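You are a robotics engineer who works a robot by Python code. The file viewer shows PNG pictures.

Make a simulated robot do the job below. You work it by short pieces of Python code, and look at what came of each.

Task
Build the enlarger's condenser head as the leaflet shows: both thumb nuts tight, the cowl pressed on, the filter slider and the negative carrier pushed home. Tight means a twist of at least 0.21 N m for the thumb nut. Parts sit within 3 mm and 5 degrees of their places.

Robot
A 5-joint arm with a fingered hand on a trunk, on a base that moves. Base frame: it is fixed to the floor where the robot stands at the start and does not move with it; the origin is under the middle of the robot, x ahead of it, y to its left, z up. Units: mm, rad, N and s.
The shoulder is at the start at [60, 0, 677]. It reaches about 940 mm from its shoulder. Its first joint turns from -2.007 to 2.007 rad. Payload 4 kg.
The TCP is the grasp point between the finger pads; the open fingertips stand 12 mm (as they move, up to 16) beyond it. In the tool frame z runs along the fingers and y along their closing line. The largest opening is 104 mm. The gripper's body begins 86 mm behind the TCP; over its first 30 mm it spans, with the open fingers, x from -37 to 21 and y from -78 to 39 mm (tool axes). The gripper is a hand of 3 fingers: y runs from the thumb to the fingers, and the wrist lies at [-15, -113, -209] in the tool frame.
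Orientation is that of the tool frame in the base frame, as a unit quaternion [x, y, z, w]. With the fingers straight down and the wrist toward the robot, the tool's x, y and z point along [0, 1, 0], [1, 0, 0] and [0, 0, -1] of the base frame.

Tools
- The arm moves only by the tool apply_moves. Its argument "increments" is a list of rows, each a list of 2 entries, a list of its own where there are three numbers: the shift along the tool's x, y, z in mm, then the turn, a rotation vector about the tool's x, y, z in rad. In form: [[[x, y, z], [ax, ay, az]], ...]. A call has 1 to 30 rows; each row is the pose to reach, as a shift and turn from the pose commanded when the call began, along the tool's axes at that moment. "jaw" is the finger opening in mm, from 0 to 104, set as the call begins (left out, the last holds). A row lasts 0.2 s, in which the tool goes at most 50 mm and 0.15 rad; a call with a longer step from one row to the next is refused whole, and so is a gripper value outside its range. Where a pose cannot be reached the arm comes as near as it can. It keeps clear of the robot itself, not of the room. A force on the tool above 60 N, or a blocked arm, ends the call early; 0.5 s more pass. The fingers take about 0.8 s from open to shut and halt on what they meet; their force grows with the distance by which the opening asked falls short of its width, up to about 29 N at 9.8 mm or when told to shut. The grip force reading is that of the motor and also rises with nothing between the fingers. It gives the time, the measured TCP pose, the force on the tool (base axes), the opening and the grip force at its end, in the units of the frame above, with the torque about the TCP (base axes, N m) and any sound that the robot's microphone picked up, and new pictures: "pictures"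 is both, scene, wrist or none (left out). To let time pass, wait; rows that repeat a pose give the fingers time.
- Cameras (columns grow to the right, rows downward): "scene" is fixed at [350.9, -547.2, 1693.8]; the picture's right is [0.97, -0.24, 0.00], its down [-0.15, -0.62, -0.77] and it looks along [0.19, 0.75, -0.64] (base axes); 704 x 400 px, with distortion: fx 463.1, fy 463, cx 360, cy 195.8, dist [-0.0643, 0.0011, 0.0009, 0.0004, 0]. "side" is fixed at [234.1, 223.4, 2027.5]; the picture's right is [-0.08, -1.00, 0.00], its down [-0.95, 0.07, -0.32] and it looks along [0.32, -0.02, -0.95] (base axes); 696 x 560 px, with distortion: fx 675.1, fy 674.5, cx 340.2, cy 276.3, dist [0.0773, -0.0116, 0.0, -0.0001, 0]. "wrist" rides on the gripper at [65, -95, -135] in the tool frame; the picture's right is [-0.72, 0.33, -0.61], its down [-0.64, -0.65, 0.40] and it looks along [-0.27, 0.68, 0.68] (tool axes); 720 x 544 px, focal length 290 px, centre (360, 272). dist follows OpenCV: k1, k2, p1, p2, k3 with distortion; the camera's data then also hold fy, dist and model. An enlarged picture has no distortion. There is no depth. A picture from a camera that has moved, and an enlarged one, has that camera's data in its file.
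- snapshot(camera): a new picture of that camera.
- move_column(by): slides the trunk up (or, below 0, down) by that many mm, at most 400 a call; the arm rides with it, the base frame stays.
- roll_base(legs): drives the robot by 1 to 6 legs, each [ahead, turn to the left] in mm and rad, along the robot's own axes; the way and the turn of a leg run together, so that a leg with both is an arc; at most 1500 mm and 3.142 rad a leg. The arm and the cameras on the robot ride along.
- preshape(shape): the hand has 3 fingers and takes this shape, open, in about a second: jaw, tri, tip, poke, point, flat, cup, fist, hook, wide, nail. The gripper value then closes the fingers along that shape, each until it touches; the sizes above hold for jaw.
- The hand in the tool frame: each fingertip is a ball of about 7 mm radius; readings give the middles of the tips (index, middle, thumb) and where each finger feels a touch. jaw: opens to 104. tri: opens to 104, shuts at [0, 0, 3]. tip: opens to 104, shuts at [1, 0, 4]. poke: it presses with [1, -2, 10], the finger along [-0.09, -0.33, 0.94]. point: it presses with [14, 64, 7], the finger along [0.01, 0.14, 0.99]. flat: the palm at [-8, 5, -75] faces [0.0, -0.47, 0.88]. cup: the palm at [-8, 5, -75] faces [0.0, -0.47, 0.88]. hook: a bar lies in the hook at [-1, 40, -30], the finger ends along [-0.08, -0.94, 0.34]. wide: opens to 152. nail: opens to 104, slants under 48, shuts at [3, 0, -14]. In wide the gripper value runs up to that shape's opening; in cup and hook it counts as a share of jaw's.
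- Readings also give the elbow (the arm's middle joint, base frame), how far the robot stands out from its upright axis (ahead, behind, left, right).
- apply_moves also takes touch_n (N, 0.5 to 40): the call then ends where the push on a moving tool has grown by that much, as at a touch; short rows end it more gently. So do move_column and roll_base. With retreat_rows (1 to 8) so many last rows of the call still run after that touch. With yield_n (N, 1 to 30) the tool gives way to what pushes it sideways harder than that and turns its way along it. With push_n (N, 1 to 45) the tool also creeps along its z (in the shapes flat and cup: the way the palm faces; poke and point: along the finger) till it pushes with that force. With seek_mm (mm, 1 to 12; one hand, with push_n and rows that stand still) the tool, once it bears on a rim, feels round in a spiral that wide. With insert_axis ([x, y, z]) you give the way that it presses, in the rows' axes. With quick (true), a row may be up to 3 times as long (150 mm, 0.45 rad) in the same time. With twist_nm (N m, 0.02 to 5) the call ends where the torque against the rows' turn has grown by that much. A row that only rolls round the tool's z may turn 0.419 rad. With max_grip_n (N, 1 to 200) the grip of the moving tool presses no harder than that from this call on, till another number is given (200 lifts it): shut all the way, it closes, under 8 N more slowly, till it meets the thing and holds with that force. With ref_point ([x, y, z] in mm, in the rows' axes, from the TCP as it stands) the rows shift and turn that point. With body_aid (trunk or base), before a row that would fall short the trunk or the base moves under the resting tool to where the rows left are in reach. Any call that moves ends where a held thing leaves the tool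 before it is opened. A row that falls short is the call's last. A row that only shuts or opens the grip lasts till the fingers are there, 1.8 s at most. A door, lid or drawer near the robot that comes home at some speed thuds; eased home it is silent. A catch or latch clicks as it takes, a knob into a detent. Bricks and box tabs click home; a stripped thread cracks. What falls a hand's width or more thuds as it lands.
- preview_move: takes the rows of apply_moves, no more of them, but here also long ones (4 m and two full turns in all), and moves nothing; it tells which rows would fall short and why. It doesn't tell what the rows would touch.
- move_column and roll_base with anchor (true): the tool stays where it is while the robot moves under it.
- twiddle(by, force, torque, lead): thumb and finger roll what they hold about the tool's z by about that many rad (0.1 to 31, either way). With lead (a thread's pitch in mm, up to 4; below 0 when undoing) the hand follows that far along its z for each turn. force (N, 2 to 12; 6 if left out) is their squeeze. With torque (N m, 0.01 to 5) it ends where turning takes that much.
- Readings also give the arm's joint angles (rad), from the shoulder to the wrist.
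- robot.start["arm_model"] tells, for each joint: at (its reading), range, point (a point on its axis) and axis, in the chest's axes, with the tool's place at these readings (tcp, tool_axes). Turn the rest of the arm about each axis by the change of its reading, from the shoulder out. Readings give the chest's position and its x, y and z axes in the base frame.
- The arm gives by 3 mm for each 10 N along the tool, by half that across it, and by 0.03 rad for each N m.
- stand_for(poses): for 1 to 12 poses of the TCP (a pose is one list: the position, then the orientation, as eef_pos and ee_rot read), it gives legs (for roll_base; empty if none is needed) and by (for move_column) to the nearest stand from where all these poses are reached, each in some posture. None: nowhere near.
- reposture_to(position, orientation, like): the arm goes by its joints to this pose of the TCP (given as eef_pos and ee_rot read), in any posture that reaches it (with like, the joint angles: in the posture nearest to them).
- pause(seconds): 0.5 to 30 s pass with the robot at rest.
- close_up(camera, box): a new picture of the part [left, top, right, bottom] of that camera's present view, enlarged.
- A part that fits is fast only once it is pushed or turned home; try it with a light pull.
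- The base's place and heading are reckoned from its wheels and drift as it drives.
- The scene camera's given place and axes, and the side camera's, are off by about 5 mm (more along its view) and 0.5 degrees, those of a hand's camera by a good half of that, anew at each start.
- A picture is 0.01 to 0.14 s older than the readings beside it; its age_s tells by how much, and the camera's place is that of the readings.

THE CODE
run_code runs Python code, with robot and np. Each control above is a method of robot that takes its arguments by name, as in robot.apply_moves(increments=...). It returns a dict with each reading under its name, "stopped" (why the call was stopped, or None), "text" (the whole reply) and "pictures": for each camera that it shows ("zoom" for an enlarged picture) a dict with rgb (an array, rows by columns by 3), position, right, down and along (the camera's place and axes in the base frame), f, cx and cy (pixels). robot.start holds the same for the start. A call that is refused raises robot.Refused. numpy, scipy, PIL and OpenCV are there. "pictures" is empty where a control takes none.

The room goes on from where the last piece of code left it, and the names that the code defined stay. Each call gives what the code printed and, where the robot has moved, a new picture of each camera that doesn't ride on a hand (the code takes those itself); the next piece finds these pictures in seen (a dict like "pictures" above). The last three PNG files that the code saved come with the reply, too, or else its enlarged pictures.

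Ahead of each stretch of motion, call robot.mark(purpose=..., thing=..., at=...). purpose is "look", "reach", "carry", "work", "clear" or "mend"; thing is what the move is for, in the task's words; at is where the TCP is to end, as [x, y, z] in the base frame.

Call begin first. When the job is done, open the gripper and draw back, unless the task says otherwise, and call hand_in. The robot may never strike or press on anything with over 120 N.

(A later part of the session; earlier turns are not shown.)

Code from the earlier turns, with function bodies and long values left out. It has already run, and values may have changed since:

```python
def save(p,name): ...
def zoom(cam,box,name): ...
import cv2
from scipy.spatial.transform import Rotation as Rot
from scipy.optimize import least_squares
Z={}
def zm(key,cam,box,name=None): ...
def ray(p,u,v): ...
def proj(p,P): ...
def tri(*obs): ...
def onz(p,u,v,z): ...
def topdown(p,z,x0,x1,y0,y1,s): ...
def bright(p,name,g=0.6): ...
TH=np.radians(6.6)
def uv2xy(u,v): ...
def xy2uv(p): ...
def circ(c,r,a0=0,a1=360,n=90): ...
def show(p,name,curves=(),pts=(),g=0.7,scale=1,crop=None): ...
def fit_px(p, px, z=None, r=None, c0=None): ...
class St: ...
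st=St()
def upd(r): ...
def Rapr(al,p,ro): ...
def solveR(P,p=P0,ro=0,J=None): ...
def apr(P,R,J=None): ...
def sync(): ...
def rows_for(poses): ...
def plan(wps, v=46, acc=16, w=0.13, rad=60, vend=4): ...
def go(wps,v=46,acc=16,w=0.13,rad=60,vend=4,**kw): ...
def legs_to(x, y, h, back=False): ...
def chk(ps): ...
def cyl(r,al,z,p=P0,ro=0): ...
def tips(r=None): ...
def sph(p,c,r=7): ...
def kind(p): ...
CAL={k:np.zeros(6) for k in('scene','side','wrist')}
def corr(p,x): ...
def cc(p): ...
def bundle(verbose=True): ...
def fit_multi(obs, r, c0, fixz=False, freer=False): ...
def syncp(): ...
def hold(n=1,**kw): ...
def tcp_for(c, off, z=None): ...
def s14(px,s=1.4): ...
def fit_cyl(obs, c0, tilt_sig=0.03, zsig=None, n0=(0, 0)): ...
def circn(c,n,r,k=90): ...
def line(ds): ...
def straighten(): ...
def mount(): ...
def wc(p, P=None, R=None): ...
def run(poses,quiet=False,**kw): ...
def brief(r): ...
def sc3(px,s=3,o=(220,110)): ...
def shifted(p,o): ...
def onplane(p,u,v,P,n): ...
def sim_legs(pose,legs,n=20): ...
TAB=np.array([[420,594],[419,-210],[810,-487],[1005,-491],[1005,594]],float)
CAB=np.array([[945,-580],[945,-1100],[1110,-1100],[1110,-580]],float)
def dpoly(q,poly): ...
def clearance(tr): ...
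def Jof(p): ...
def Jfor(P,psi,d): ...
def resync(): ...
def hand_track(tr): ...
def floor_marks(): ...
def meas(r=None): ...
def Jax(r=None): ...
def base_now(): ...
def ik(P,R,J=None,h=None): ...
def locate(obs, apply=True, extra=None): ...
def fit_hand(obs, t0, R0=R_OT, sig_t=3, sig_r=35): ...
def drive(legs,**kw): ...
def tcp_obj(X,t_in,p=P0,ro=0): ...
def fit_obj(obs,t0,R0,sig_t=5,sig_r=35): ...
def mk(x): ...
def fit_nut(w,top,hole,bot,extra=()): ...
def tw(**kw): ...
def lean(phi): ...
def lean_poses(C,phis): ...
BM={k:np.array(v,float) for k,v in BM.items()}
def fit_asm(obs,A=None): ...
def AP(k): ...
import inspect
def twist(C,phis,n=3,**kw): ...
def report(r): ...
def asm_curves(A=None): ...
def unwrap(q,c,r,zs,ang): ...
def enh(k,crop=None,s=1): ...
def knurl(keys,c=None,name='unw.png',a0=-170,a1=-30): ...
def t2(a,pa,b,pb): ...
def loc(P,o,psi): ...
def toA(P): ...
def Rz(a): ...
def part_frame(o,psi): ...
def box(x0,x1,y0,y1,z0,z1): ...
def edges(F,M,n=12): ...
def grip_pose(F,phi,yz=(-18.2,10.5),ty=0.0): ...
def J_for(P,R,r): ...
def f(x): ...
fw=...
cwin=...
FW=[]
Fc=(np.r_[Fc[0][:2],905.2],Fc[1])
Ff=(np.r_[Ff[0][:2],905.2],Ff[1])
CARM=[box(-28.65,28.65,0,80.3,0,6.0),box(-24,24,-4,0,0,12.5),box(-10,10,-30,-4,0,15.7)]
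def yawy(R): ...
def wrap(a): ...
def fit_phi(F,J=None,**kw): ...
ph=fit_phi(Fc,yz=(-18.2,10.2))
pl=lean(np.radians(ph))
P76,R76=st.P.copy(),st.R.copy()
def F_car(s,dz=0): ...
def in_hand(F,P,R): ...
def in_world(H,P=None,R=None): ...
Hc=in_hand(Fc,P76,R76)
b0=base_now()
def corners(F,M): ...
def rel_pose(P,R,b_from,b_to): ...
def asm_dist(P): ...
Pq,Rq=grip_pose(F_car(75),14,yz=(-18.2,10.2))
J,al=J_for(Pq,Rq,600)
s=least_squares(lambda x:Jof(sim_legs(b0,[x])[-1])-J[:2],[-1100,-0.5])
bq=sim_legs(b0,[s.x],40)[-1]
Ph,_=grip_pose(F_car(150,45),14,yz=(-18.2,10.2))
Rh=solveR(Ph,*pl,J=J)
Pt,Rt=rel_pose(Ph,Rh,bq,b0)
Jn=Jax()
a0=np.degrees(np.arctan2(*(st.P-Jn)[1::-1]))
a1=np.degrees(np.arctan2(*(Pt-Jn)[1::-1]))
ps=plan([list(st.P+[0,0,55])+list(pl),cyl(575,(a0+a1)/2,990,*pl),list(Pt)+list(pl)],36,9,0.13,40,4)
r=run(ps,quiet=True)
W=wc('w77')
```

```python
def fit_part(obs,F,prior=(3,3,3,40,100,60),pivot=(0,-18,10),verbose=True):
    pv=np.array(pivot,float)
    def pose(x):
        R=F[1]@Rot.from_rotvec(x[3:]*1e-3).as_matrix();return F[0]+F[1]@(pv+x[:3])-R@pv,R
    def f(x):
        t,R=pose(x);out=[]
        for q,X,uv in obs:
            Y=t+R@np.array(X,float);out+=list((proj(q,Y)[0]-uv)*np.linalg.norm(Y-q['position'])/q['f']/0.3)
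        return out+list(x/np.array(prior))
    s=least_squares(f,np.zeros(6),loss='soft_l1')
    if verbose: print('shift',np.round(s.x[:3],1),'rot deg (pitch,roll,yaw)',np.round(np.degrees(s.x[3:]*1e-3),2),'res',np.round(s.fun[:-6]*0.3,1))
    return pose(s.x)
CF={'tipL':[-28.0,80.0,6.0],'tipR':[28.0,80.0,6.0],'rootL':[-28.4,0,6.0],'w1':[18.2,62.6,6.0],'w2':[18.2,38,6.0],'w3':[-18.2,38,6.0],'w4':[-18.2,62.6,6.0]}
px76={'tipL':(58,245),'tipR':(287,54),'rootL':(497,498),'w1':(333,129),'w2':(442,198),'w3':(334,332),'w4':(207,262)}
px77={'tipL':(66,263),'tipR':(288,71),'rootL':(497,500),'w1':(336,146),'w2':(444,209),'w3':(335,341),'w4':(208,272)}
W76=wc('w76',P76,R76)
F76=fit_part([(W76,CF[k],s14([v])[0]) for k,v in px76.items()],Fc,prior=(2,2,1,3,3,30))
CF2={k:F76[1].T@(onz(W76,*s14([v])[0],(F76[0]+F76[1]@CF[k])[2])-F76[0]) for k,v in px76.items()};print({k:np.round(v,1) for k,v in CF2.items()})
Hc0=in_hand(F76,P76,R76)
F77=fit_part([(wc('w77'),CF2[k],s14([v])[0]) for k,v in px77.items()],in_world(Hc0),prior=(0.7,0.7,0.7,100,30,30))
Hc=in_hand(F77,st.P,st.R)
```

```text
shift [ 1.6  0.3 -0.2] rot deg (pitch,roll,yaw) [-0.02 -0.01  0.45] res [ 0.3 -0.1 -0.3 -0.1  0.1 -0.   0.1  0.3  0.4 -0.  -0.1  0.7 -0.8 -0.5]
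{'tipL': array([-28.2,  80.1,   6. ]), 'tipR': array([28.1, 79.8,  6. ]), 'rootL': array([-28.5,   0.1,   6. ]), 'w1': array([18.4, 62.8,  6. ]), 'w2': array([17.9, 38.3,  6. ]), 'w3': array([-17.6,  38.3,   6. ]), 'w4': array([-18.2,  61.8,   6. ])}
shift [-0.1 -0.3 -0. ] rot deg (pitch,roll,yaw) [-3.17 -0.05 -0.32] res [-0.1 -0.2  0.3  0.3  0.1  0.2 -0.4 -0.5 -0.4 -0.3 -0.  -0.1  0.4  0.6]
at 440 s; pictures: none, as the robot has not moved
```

```python
robot.mark(purpose='carry',thing='negative carrier',at=Ph.tolist())
r=drive([[float(s.x[0]),float(s.x[1])]]);report(r)
Z['w78']=robot.snapshot(camera='wrist')['pictures']['wrist']
show(wc('w78'),'w78.png',curves=edges(in_world(Hc),CARM)+asm_curves(),scale=1.4)
```

```text
time_s 445.6 | eef_pos [349.2, 399.9, 992.4] | ft_force [0.9, 0.6, -1.0] | torque [0.01, 0.0, 0.02] | gripper_width 13.5 | grip_force 20.5 | fingertips [[6.4, 13.9, 3.7], [-11.5, 13.7, 4.8], [0.1, -14.9, 2.5]] | touch [[5.8, 9.9, 4.6], [-11.2, 10.0, 4.5], [-0.5, -9.1, 2.4]]
   > stops so far: 1
   > cut short: leg 1
base uv [ 88.07 870.72] -116.28087812655401 meas-cmd [-1.36 -0.2   1.31] [-0.13  0.05  0.05]
stop None | F tool [ 0.8 -0.2  1.2] Fw [ 0.9  0.6 -1. ] | tq [0.01, 0.0, 0.02] | w 13.5 g 20.5 | yaw -66.2 d [-1.4 -0.2  1.3]
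     tips [[6.4, 13.9, 3.7], [-11.5, 13.7, 4.8], [0.1, -14.9, 2.5]] touch [[5.8, 9.9, 4.6], [-11.2, 10.0, 4.5], [-0.5, -9.1, 2.4]] []
at 446 s; pictures: scene, side, w78.png
```

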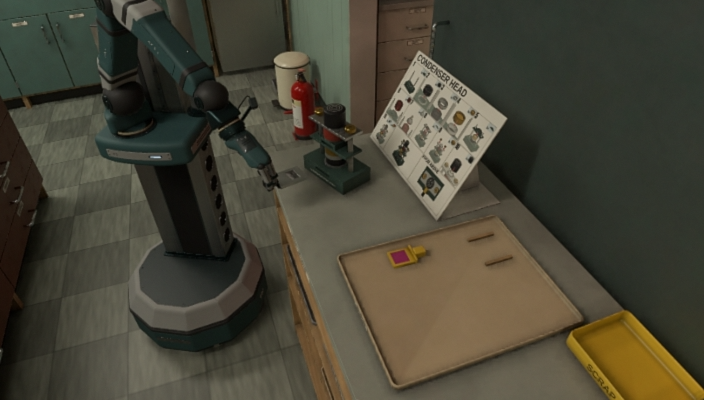

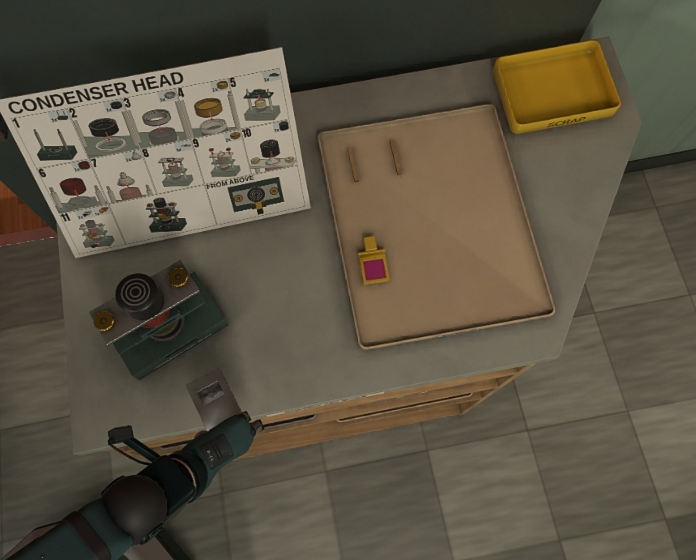

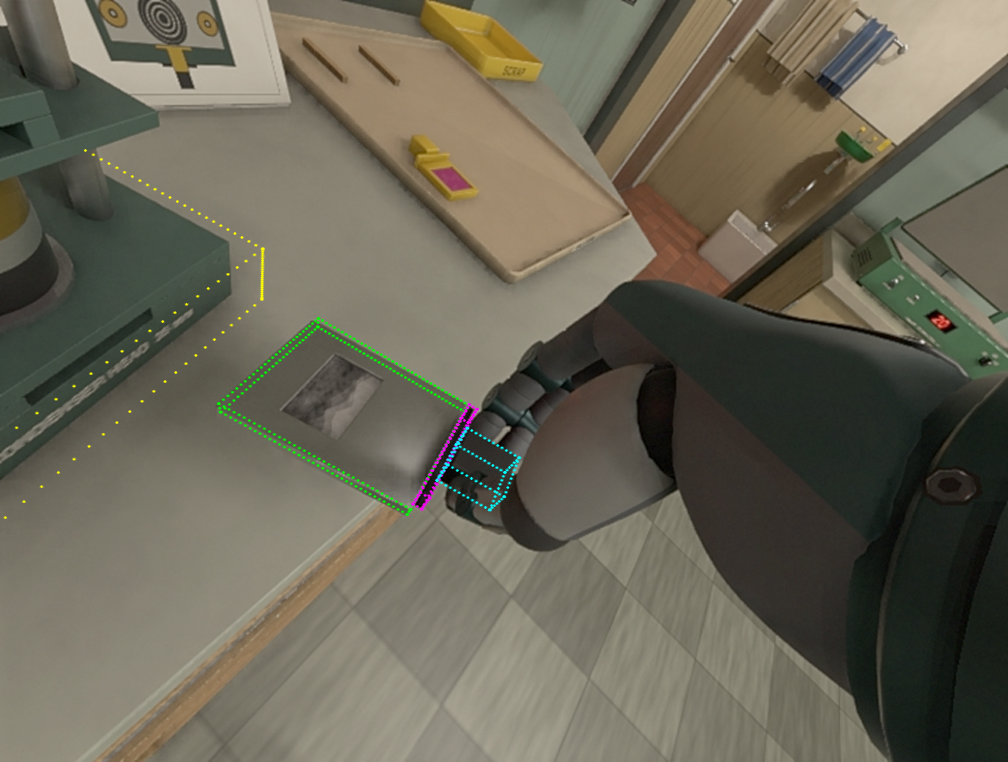

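```python
zm('w79','wrist',[0,130,280,342]);show(wc('w79'),'w79.png',scale=1.4)
zm('w79b','wrist',[260,80,420,201]);show(wc('w79b'),'w79b.png',scale=1.4)
zm('w80','wrist',[140,215,380,396]);show(wc('w80'),'w80.png',curves=edges(in_world(Hc),CARM),scale=1.4)
```

```text
at 446 s; pictures: w79.png, w79b.png, w80.png
```

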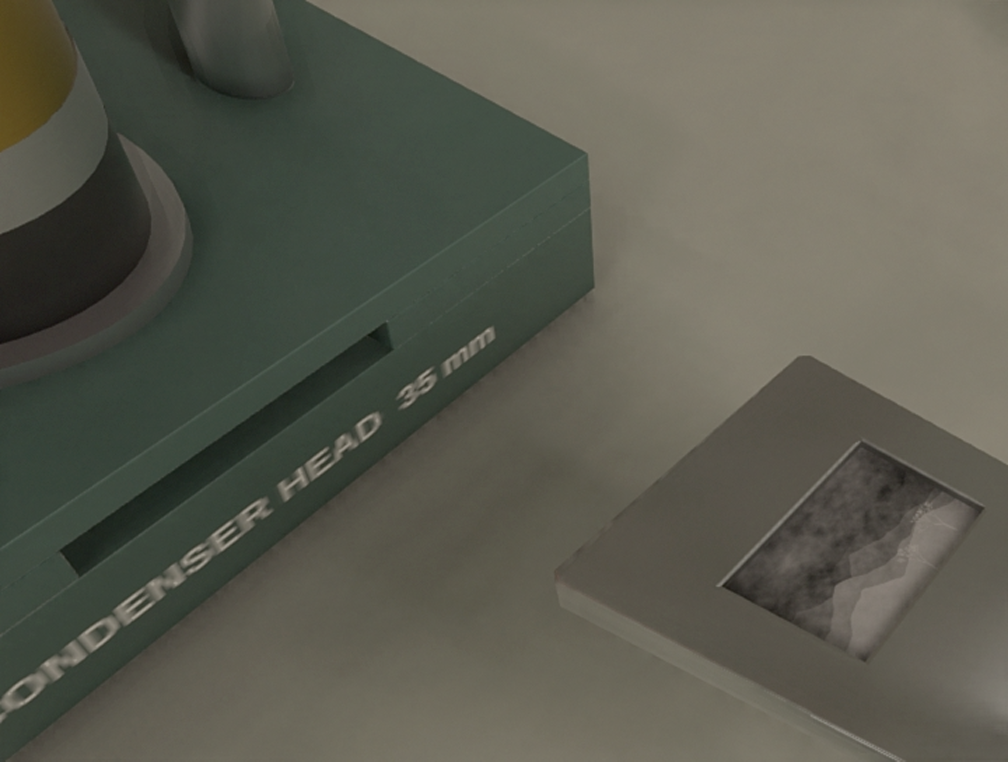

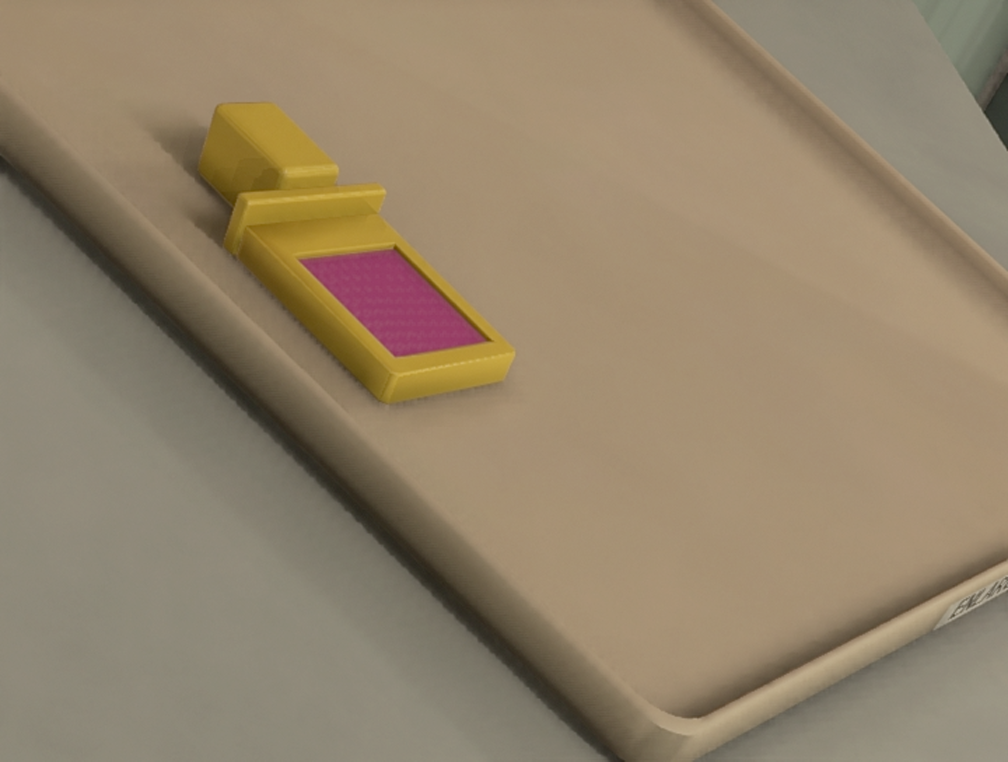

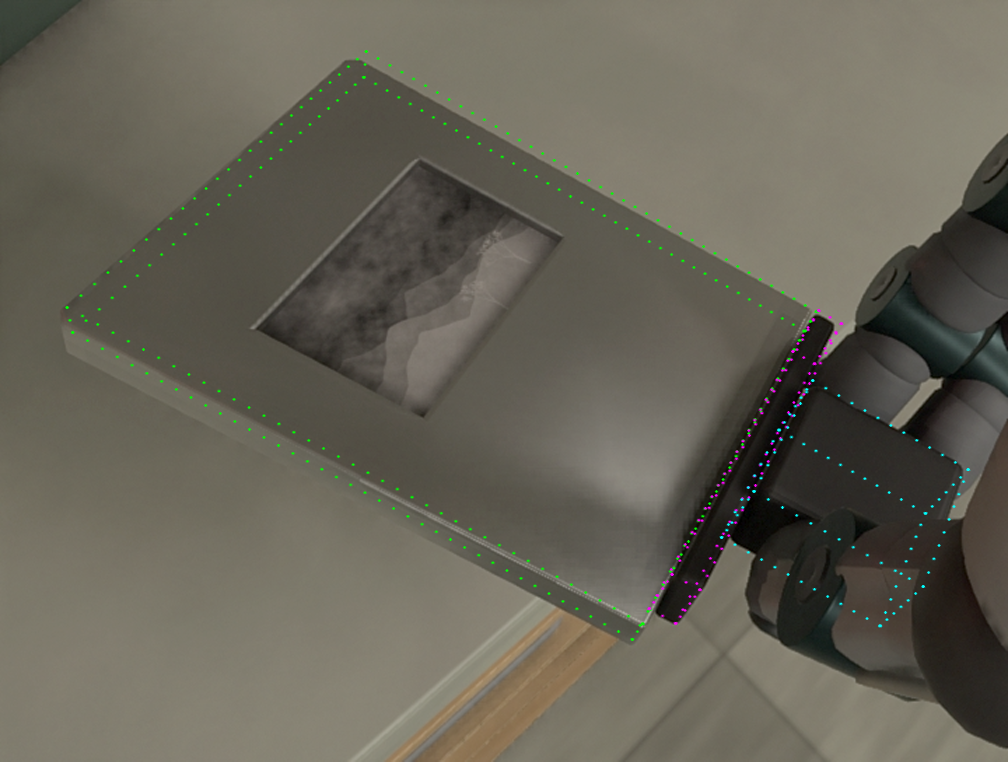

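```python
BM.update({'sTL':np.array([-29.45,-49.7,938.1]),'sBL':np.array([-29.45,-49.7,930.8]),'sTR':np.array([29.45,-49.7,938.1]),'sBR':np.array([29.45,-49.7,930.8])})
obs=[(Z['w79'],AP(k),s14([v])[0]) for k,v in {'sTL':(59,550),'sBL':(78,577),'sTR':(387,321),'sBR':(392,350),'bFR':(587,154)}.items()]
obs+=[(Z['w79b'],Ff[0]+Ff[1]@np.r_[X[:2],7.0],s14([v])[0]) for X,v in zip(FW,[(295,255),(396,245),(491,342),(395,357)])]
locate(obs)
zm('s80','scene',[255,150,335,205]);zm('d80','side',[175,355,265,435])
F=fit_part([(wc('w80'),CF2[k],s14([v])[0]) for k,v in {'w1':(419,158),'w2':(565,237),'w3':(426,419),'w4':(250,328),'rootL':(644,622),'tipL':(61,315),'tipR':(355,57)}.items()],in_world(Hc),prior=(1,1,1,50,30,30))
show(cc(Z['s80']),'s80.png',curves=edges(F,CARM),scale=1.4);show(cc(Z['d80']),'d80.png',curves=edges(F,CARM),scale=1.4)
print(toA(F[0]),np.degrees(Rot.from_matrix(st.A[1].T@F[1]).as_rotvec()))
```

```text
locate [ -7.58 -12.01  -0.06   0.36   0.24  -7.86] res mm [-0.2  0.2 -0.1 -0.5 -0.2  0.4  0.3 -0.5  1.   0.5 -0.8  0.   0.  -0.   0.9 -0.1 -0.2  0.1]
G yaw deg -1.0487018623456614 t [ -6.42 -13.76   0.  ] tool yaw -66.67701284802189 base uv [ 85.07 862.37]
shift [-0.1 -0.   0.1] rot deg (pitch,roll,yaw) [0.32 0.56 1.05] res [-0.2 -0.9 -0.3 -0.1 -0.2 -0.5  0.8  0.3  0.1  0.5  0.  -0.1  0.1  0.2]
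[   4.94 -200.79  975.3 ] [-2.84  0.65 -4.23]
at 446 s; pictures: s80.png, d80.png
```

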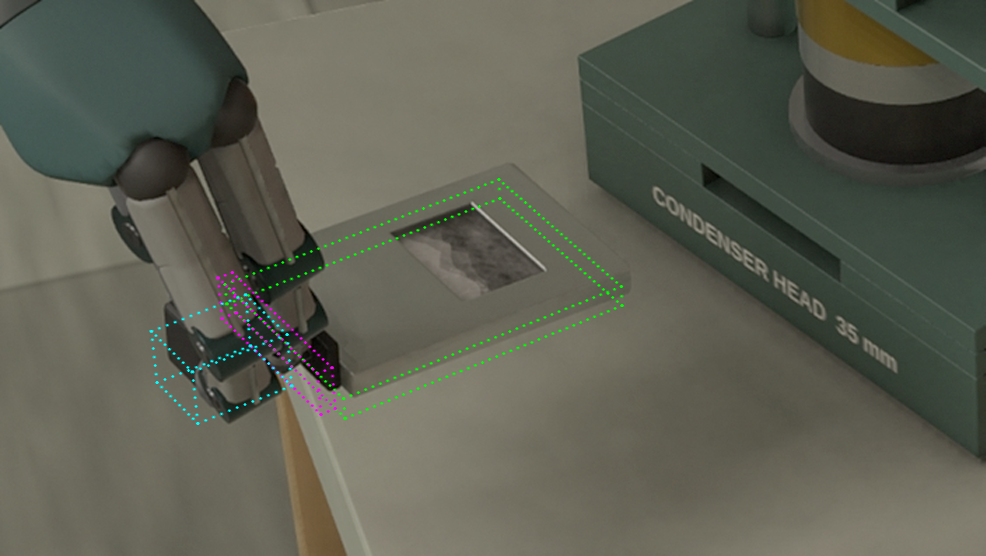

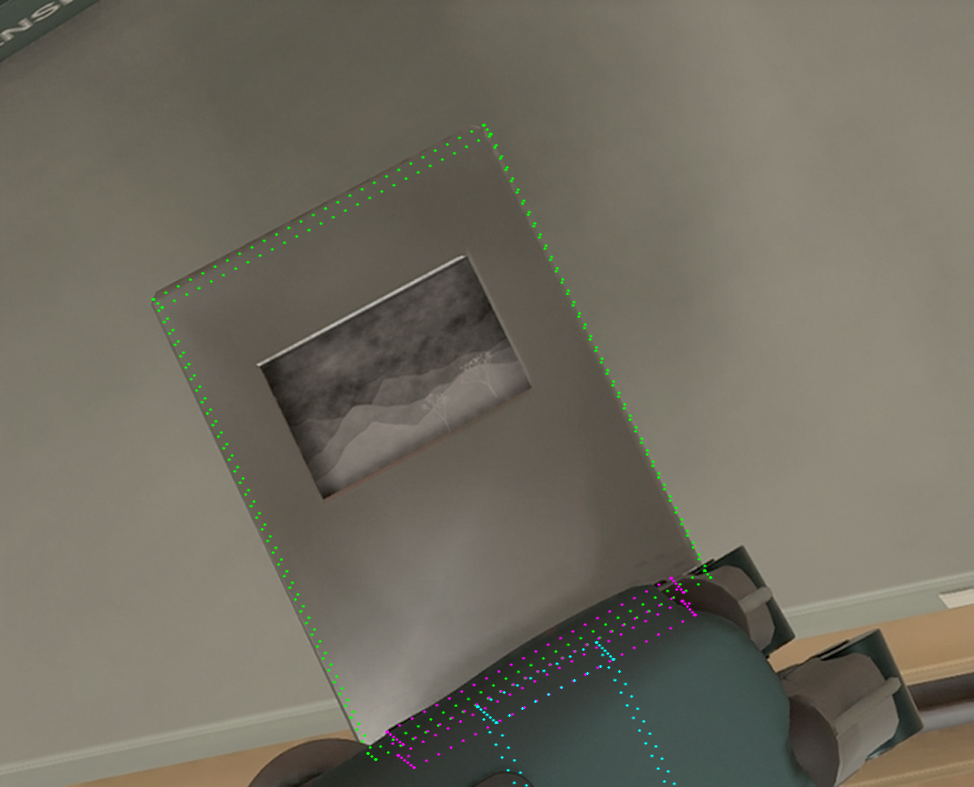

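```python
S,D=cc(Z['s80']),cc(Z['d80'])
sp={'w3':(390,233),'w4':(472,203),'w1':(546,270),'w2':(465,302),'tipL':(513,163),'tipR':(630,270)}
dp={'w4':(257,365),'w1':(466,254),'w2':(531,387),'w3':(323,499),'tipL':(154,294),'tipR':(484,123)}
for k in sp:
    X,e=t2(S,sp[k],D,dp[k]);print(k,np.round(toA(X),1),e,'wrist est',np.round(toA(F[0]+F[1]@CF2[k]),1))
Fx=fit_part([(S,CF[k],s14([v])[0]) for k,v in sp.items()]+[(D,CF[k],s14([v])[0]) for k,v in dp.items()],F,prior=(10,10,10,50,50,50))
print(toA(Fx[0]),np.degrees(Rot.from_matrix(st.A[1].T@Fx[1]).as_rotvec()))
show(wc('w80'),'w80.png',curves=edges(Fx,CARM),scale=1.4)
```

```text
w3 [  -9.2 -160.   985. ] [1.9, 1.9] wrist est [  -9.7 -161.1  979.5]
w4 [  -7.8 -135.8  983. ] [2.0, 2.0] wrist est [  -8.6 -137.6  978.4]
w1 [  28.  -138.9  983.2] [1.7, 1.7] wrist est [  28.  -139.3  978. ]
w2 [  26.3 -162.6  984.5] [1.8, 1.8] wrist est [  25.7 -163.7  979.2]
tipL [ -15.9 -117.   982. ] [2.1, 2.1] wrist est [ -17.2 -118.6  977.6]
tipR [  40.6 -122.1  981.6] [1.6, 1.6] wrist est [  38.9 -123.1  977. ]
shift [-0.1  1.4  7.4] rot deg (pitch,roll,yaw) [-1.25 -0.23 -0.94] res [-1.6 -0.  -1.   0.1 -0.6  0.6 -1.6  0.3 -1.6  0.4 -1.5 -0.1 -0.3 -3.3  0.4 -3.   0.3 -2.3 -0.8 -2.5  0.  -2.7 -0.6 -1.9]
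[   5.3  -199.27  982.22] [-4.11  0.44 -5.16]
at 446 s; pictures: w80.png
```

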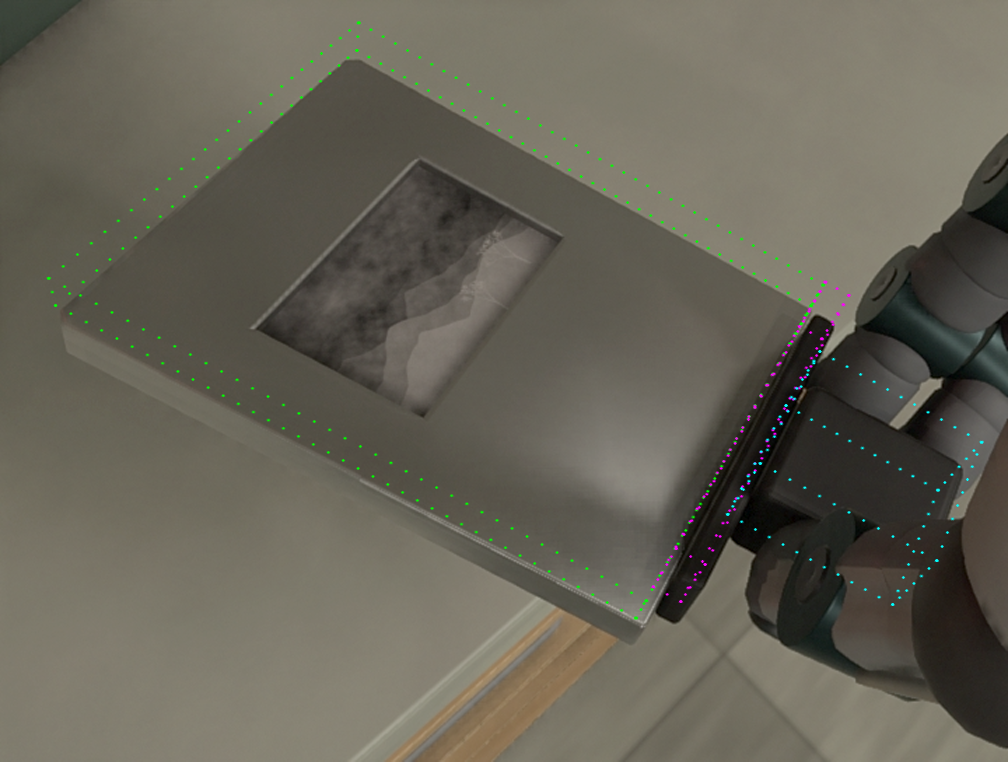

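```python
for k,v in {'bFL':(579,56),'sTL':(702,163),'sBL':(703,186),'sTR':(839,261),'sBR':(840,284)}.items():
    print(k,np.round((proj(S,AP(k))[0]+0.5)*1.4-0.5-np.array(v),1))
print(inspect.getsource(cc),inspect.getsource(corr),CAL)
for k in ['s80','s_slots','s67','d80','d_slots']:
    p=Z[k];print(k,p['f'],p['cx'],p['cy'],p['position'],p['along'],p['rgb'].shape)
```

```text
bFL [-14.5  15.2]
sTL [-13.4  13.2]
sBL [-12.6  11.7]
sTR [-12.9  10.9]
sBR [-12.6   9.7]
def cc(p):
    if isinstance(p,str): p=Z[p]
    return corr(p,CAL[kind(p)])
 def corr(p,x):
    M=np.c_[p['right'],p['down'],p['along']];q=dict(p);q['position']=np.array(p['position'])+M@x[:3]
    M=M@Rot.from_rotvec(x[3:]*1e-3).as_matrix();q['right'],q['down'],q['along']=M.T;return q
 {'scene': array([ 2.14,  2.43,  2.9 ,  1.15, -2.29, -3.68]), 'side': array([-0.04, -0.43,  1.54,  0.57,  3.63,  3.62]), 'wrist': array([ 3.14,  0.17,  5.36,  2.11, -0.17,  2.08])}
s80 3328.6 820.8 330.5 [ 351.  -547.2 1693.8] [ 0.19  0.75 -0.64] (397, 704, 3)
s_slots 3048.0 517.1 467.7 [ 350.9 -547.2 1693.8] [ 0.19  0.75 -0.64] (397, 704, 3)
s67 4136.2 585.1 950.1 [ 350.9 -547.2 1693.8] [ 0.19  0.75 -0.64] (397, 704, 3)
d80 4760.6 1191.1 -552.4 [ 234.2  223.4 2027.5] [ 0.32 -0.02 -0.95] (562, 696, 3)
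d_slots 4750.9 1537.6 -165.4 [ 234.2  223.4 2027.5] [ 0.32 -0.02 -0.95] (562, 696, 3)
at 446 s; pictures: none, as the robot has not moved
```

```python
def shift_between(a,b,box=None):
    A=cv2.cvtColor(np.asarray(a['rgb']),cv2.COLOR_RGB2GRAY).astype(np.float32);B=cv2.cvtColor(np.asarray(b['rgb']),cv2.COLOR_RGB2GRAY).astype(np.float32)
    if box: A=A[box[1]:box[3],box[0]:box[2]];B=B[box[1]:box[3],box[0]:box[2]]
    w=cv2.createHanningWindow(A.shape[::-1],cv2.CV_32F);return cv2.phaseCorrelate(A,B,w)
zm('s_slots2','scene',[305,125,365,185]);zm('d_slots2','side',[120,300,220,380]);zm('s_cf2','scene',[345,235,435,300])
print(shift_between(Z['s_slots'],Z['s_slots2']),shift_between(Z['d_slots'],Z['d_slots2']),shift_between(Z['s_cf'],Z['s_cf2'],[320,20,640,250]))
for k in ['s_slots','s_slots2','s80']:
    p=Z[k];print(k,p['f'],p['cx'],p['cy'],list(p['position']),list(p['right']),list(p['down']),list(p['along']))
show(cc(Z['s_slots2']),'s_slots2.png',curves=asm_curves(),scale=1.4)
show(cc(Z['d_slots2']),'d_slots2.png',curves=asm_curves(),scale=1.4)
```

```text
((-0.0448367012484141, -0.0783510387611841), 0.8228229482438829) ((-0.017275130162488495, 0.009119740432083745), 0.7906418955988355) ((-0.009171114089554067, 0.06072603067920568), 0.9268475635846456)
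s_slots 3048.0 517.1 467.7 [np.float64(350.9), np.float64(-547.2), np.float64(1693.8)] [np.float64(0.9706), np.float64(-0.2409), np.float64(0.0)] [np.float64(-0.154), np.float64(-0.6205), np.float64(-0.7689)] [np.float64(0.1852), np.float64(0.7463), np.float64(-0.6394)]
s_slots2 3048.0 517.1 467.7 [np.float64(351.0), np.float64(-547.2), np.float64(1693.8)] [np.float64(0.9706), np.float64(-0.2409), np.float64(0.0)] [np.float64(-0.154), np.float64(-0.6205), np.float64(-0.7689)] [np.float64(0.1852), np.float64(0.7463), np.float64(-0.6394)]
s80 3328.6 820.8 330.5 [np.float64(351.0), np.float64(-547.2), np.float64(1693.8)] [np.float64(0.9706), np.float64(-0.2409), np.float64(0.0)] [np.float64(-0.154), np.float64(-0.6205), np.float64(-0.7689)] [np.float64(0.1852), np.float64(0.7463), np.float64(-0.6394)]
at 446 s; pictures: s_slots2.png, d_slots2.png
```

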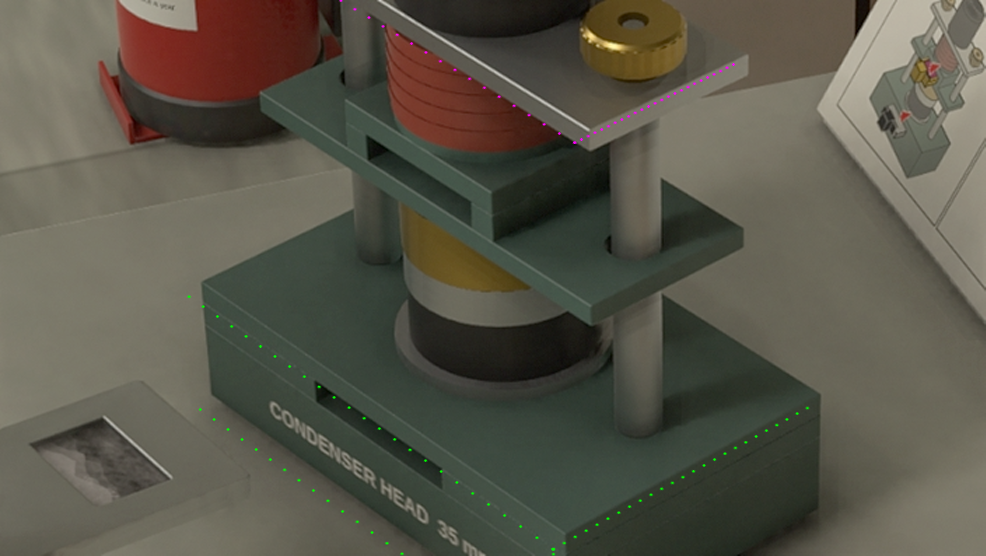

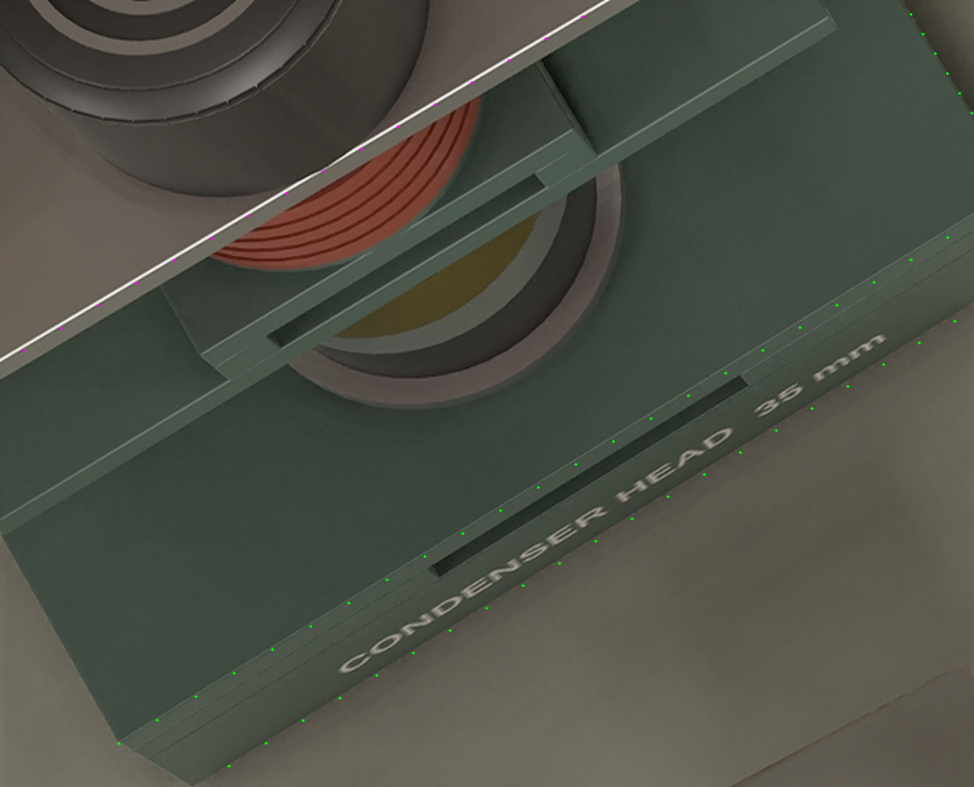

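```python
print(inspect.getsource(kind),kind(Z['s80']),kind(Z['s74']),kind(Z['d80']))
def kind(p):
    x=np.array(p['position'])
    if np.linalg.norm(x-[350.9,-547.2,1693.8])<3: return 'scene'
    if np.linalg.norm(x-[234.1,223.4,2027.5])<3: return 'side'
    return 'wrist'
S,D=cc(Z['s80']),cc(Z['d80'])
for k,v in {'bFL':(579,56),'sTL':(702,163),'sBL':(703,186),'sTR':(839,261),'sBR':(840,284)}.items():
    print(k,np.round((proj(S,AP(k))[0]+0.5)*1.4-0.5-np.array(v),1))
for k in sp:
    X,e=t2(S,sp[k],D,dp[k]);print(k,np.round(toA(X),1),e,'wrist est',np.round(toA(F[0]+F[1]@CF2[k]),1))
Fx=fit_part([(S,CF[k],s14([v])[0]) for k,v in sp.items()]+[(D,CF[k],s14([v])[0]) for k,v in dp.items()],F,prior=(10,10,10,50,50,50))
print(toA(Fx[0]),np.degrees(Rot.from_matrix(st.A[1].T@Fx[1]).as_rotvec()))
```

```text
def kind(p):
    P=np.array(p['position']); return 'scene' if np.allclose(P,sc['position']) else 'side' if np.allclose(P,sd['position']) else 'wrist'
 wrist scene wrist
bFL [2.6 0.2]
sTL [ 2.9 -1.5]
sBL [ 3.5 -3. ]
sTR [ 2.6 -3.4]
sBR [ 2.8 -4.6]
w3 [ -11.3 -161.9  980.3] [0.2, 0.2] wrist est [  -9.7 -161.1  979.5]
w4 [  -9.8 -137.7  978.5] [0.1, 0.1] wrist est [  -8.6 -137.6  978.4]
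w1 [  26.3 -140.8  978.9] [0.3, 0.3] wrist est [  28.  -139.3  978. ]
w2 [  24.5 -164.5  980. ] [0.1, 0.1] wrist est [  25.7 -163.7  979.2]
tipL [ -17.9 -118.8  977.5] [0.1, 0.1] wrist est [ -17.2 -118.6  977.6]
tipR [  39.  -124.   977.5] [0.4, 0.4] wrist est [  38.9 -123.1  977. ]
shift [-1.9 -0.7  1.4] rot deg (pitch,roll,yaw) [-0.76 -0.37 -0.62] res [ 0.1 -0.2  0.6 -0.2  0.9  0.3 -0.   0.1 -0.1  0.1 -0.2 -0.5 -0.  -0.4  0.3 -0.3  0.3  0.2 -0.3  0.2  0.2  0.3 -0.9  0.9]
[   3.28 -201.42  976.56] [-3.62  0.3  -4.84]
at 446 s; pictures: none, as the robot has not moved
```

```python
print({k:list(Z[k]['position']) for k in ['d_car','d_fil','d_slots','s_cf','s_slots']})
SS,DS=cc(Z['s_slots']),cc(Z['d_slots']);DC,DF,SC=cc(Z['d_car']),cc(Z['d_fil']),cc(Z['s_cf'])
slots=[('sTL',(275,596),(429,566)),('sBL',(276,627),(439,577)),('sTR',(473,737),(740,374)),('sBR',(474,768),(749,385)),('gTL',(355,212),(268,335)),('gBL',(356,250),(279,349)),('gTR',(521,317),(536,173)),('gBR',(522,356),(548,187)),('bFL',(98,445),(118,741)),('gFR',(709,481),(829,17))]
SL={}
for nm,a,b in slots:
    P,e=tri((SS,*sc3([a],2.2,(100,0))[0]),(DS,*s14([b])[0]));SL[nm]=P;print(nm,np.round(toA(P),1),e)
for a,b,w in fw:
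    X,e=t2(DF,a,SC,b);print(np.round(Ff[1].T@(X-Ff[0]),1),e)
for a,b,w in cwin:
    X,e=t2(DC,a,SC,b);print(np.round(Fc[1].T@(X-Fc[0]),1),e)
```

```text
{'d_car': [np.float64(234.2), np.float64(223.4), np.float64(2027.5)], 'd_fil': [np.float64(234.2), np.float64(223.4), np.float64(2027.5)], 'd_slots': [np.float64(234.2), np.float64(223.4), np.float64(2027.5)], 's_cf': [np.float64(350.9), np.float64(-547.2), np.float64(1693.8)], 's_slots': [np.float64(350.9), np.float64(-547.2), np.float64(1693.8)]}
sTL [-29.6 -50.4 938.3] [0.2, 0.2]
sBL [-29.9 -50.6 930.9] [0.1, 0.1]
sTR [ 29.4 -50.1 937.7] [0.3, 0.3]
sBR [ 29.4 -50.3 930.5] [0.2, 0.2]
gTL [ -24.7  -29.7 1017.9] [0.1, 0.1]
gBL [ -25.2  -29.5 1009.3] [0.1, 0.1]
gTR [  22.8  -29.6 1018.1] [0.0, 0.0]
gBR [  22.7  -29.6 1009.7] [0.0, 0.0]
bFL [-85.3 -49.9 944.3] [0.1, 0.1]
gFR [  73.6  -29.1 1008.3] [0.0, 0.0]
[16.3 12.5  7.7] [0.1, 0.1]
[-19.4  13.1   8.3] [0.0, 0.0]
[-19.4  48.9   8.4] [0.2, 0.2]
[16.5 48.3  7.7] [0.1, 0.1]
[17.3 62.   6.7] [0.1, 0.1]
[16.6 37.3  7.1] [0.1, 0.1]
[-19.3  37.1   7.6] [0.0, 0.0]
[-19.7  61.8   6.6] [0.2, 0.2]
at 446 s; pictures: none, as the robot has not moved
```

```python
Ff=(Ff[0]+Ff[1]@[-1.5,1.2,0.9],Ff[1]);FW=[np.array(v,float) for v in [(17.9,11.5,7),(-17.9,11.5,7),(-17.9,47.4,7),(17.9,47.4,7)]]
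BM.update({'sTL':np.array([-29.7,-50.35,938.0]),'sBL':np.array([-29.7,-50.35,930.7]),'sTR':np.array([29.4,-50.35,938.0]),'sBR':np.array([29.4,-50.35,930.7]),
 'gTL':np.array([-25,-29.6,1018.0]),'gBL':np.array([-25,-29.6,1009.5]),'gTR':np.array([22.75,-29.6,1018.0]),'gBR':np.array([22.75,-29.6,1009.5]),'bFR':np.array([84.8,-50.1,944.4]),'bFL':np.array([-85.2,-50.1,944.4])})
Hc=in_hand(F,st.P,st.R)
obs=[(Z['w79'],AP(k),s14([v])[0]) for k,v in {'sTL':(59,550),'sBL':(78,577),'sTR':(387,321),'sBR':(392,350),'bFR':(587,154)}.items()]
obs+=[(Z['w79b'],Ff[0]+Ff[1]@X,s14([v])[0]) for X,v in zip(FW,[(295,255),(396,245),(491,342),(395,357)])]
locate(obs)
Wp=wc('w80')
Fj=fit_part([(S,CF[k],s14([v])[0]) for k,v in sp.items()]+[(D,CF[k],s14([v])[0]) for k,v in dp.items()],in_world(Hc),prior=(10,10,10,50,50,50))
Hc=in_hand(Fj,st.P,st.R)
def ang(F,A=None): return np.degrees(Rot.from_matrix((st.A[1] if A is None else A).T@F[1]).as_rotvec())
def part_pose(H,ref,target,w=(0.3,1,1),want=(0,0,0),J=None):
    # tool pose that puts the part's point ref at target, as square as five joints allow
    tin=H[0]+H[1]@np.array(ref,float)
    def pose(x):
        P=np.array(target,float)
        for i in range(5): R=solveR(P,x[0],x[1],J=J);P=target-R@tin
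        return P,R
    s=least_squares(lambda x:(ang(in_world(H,*pose(x)))-want)*np.array(w),lean(np.radians(14)))
    P,R=pose(s.x);return P,R,s.x,ang(in_world(H,P,R))
for sdist in [88,80,60,40,20,0]:
    P,R,x,a=part_pose(Hc,[0,80.3,3],AP([-0.15,-50.35-sdist+80.3,934.35]));print(sdist,np.round(P,1),np.round(np.degrees(x),1),np.round(a,1),ik(P,R))
```

```text
locate [-1.42  0.24  0.65 -1.65 -0.79 -1.84] res mm [-0.1  0.1 -0.1 -0.6 -0.3  0.4  0.2 -0.5  0.6  0.7 -0.5  0.2 -0.1 -0.2  0.6 -0.4  0.1  0.2]
G yaw deg -1.153901215518234 t [ -8.56 -12.87   0.  ] tool yaw -66.7823332957986 base uv [ 84.65 863.33]
shift [-1.1  0.5  0.9] rot deg (pitch,roll,yaw) [-0.76 -0.37 -0.52] res [ 0.1 -0.2  0.6 -0.2  0.9  0.3 -0.   0.1 -0.1  0.1 -0.2 -0.5 -0.  -0.4  0.3 -0.3  0.3  0.2 -0.3  0.2  0.2  0.3 -0.9  0.9]
88 [402.4 412.1 949.8] [50.7 21.7] [-2.6 -0.1 -0.2] [-1.14  0.41  1.87  0.18  0.38]
80 [409.4 415.8 948.9] [50.6 22.6] [-2.  -0.1 -0.2] [-1.15  0.42  1.86  0.17  0.39]
60 [426.7 425.1 946.5] [50.2 24.6] [-0.7 -0.  -0.1] [-1.18  0.44  1.84  0.16  0.43]
40 [444.1 434.4 944.2] [49.8 26.7] [0.7 0.  0.1] [-1.21  0.46  1.83  0.15  0.47]
20 [461.6 443.7 941.8] [49.3 28.7] [2.1 0.1 0.2] [-1.24  0.48  1.8   0.15  0.5 ]
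0 [479.1 453.  939.5] [48.9 30.6] [3.4 0.1 0.3] [-1.27  0.5   1.78  0.14  0.53]
at 446 s; pictures: none, as the robot has not moved
```

```python
def slot_pt(depth,x=-0.15,z=934.35,y0=-50.35): return AP([x,y0+depth,z])
P1,R1,x1,a=part_pose(Hc,[0,80.3,3],slot_pt(-8));P2,R2,x2,a=part_pose(Hc,[0,80.3,3],slot_pt(-30,z=937))
robot.mark(purpose='carry',thing='negative carrier',at=P1.tolist())
ps=plan([list(P2)+list(x2),list(P1)+list(x1)],30,9,0.13,20,3);chk(ps)
r=run(ps,quiet=True);report(r)
def slot_curves(p='s'):
    k=[p+'TL',p+'TR',p+'BR',p+'BL',p+'TL'];return [np.vstack([np.linspace(AP(a),AP(b),int(np.linalg.norm(AP(a)-AP(b))/1.5)+2) for a,b in zip(k,k[1:])])]
def look3(i,H,M,sb,db,wb,p='s'):
    zm(f's{i}','scene',sb);zm(f'd{i}','side',db);zm(f'w{i}','wrist',wb)
    for q,nm in [(cc(f's{i}'),'s'),(cc(f'd{i}'),'d'),(wc(f'w{i}'),'w')]:
        show(q,f'{nm}{i}.png',curves=edges(in_world(H),M[:1])+slot_curves(p),scale=1.4)
look3(81,Hc,CARM,[296,162,346,190],[155,335,215,385],[120,195,300,331])
```

```text
n 6 qmin [-1.14  0.32  1.87  0.18  0.34] qmax [-1.04  0.41  1.88  0.27  0.38] True
stop None | F tool [-0.4 -0.1  0.3] Fw [-0.3 -0.1 -0.4] | tq [0.03, 0.04, -0.01] | w 13.6 g 20.1 | yaw -61.9 d [-0.8 -0.7 -0.6]
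     tips [[6.4, 13.9, 3.7], [-11.5, 13.7, 4.8], [0.1, -14.9, 2.5]] touch [[5.7, 9.8, 3.1], [-11.5, 10.2, 4.2], [-0.1, -9.6, 3.7]] []
at 447 s; pictures: scene, side, s81.png, d81.png, w81.png
```

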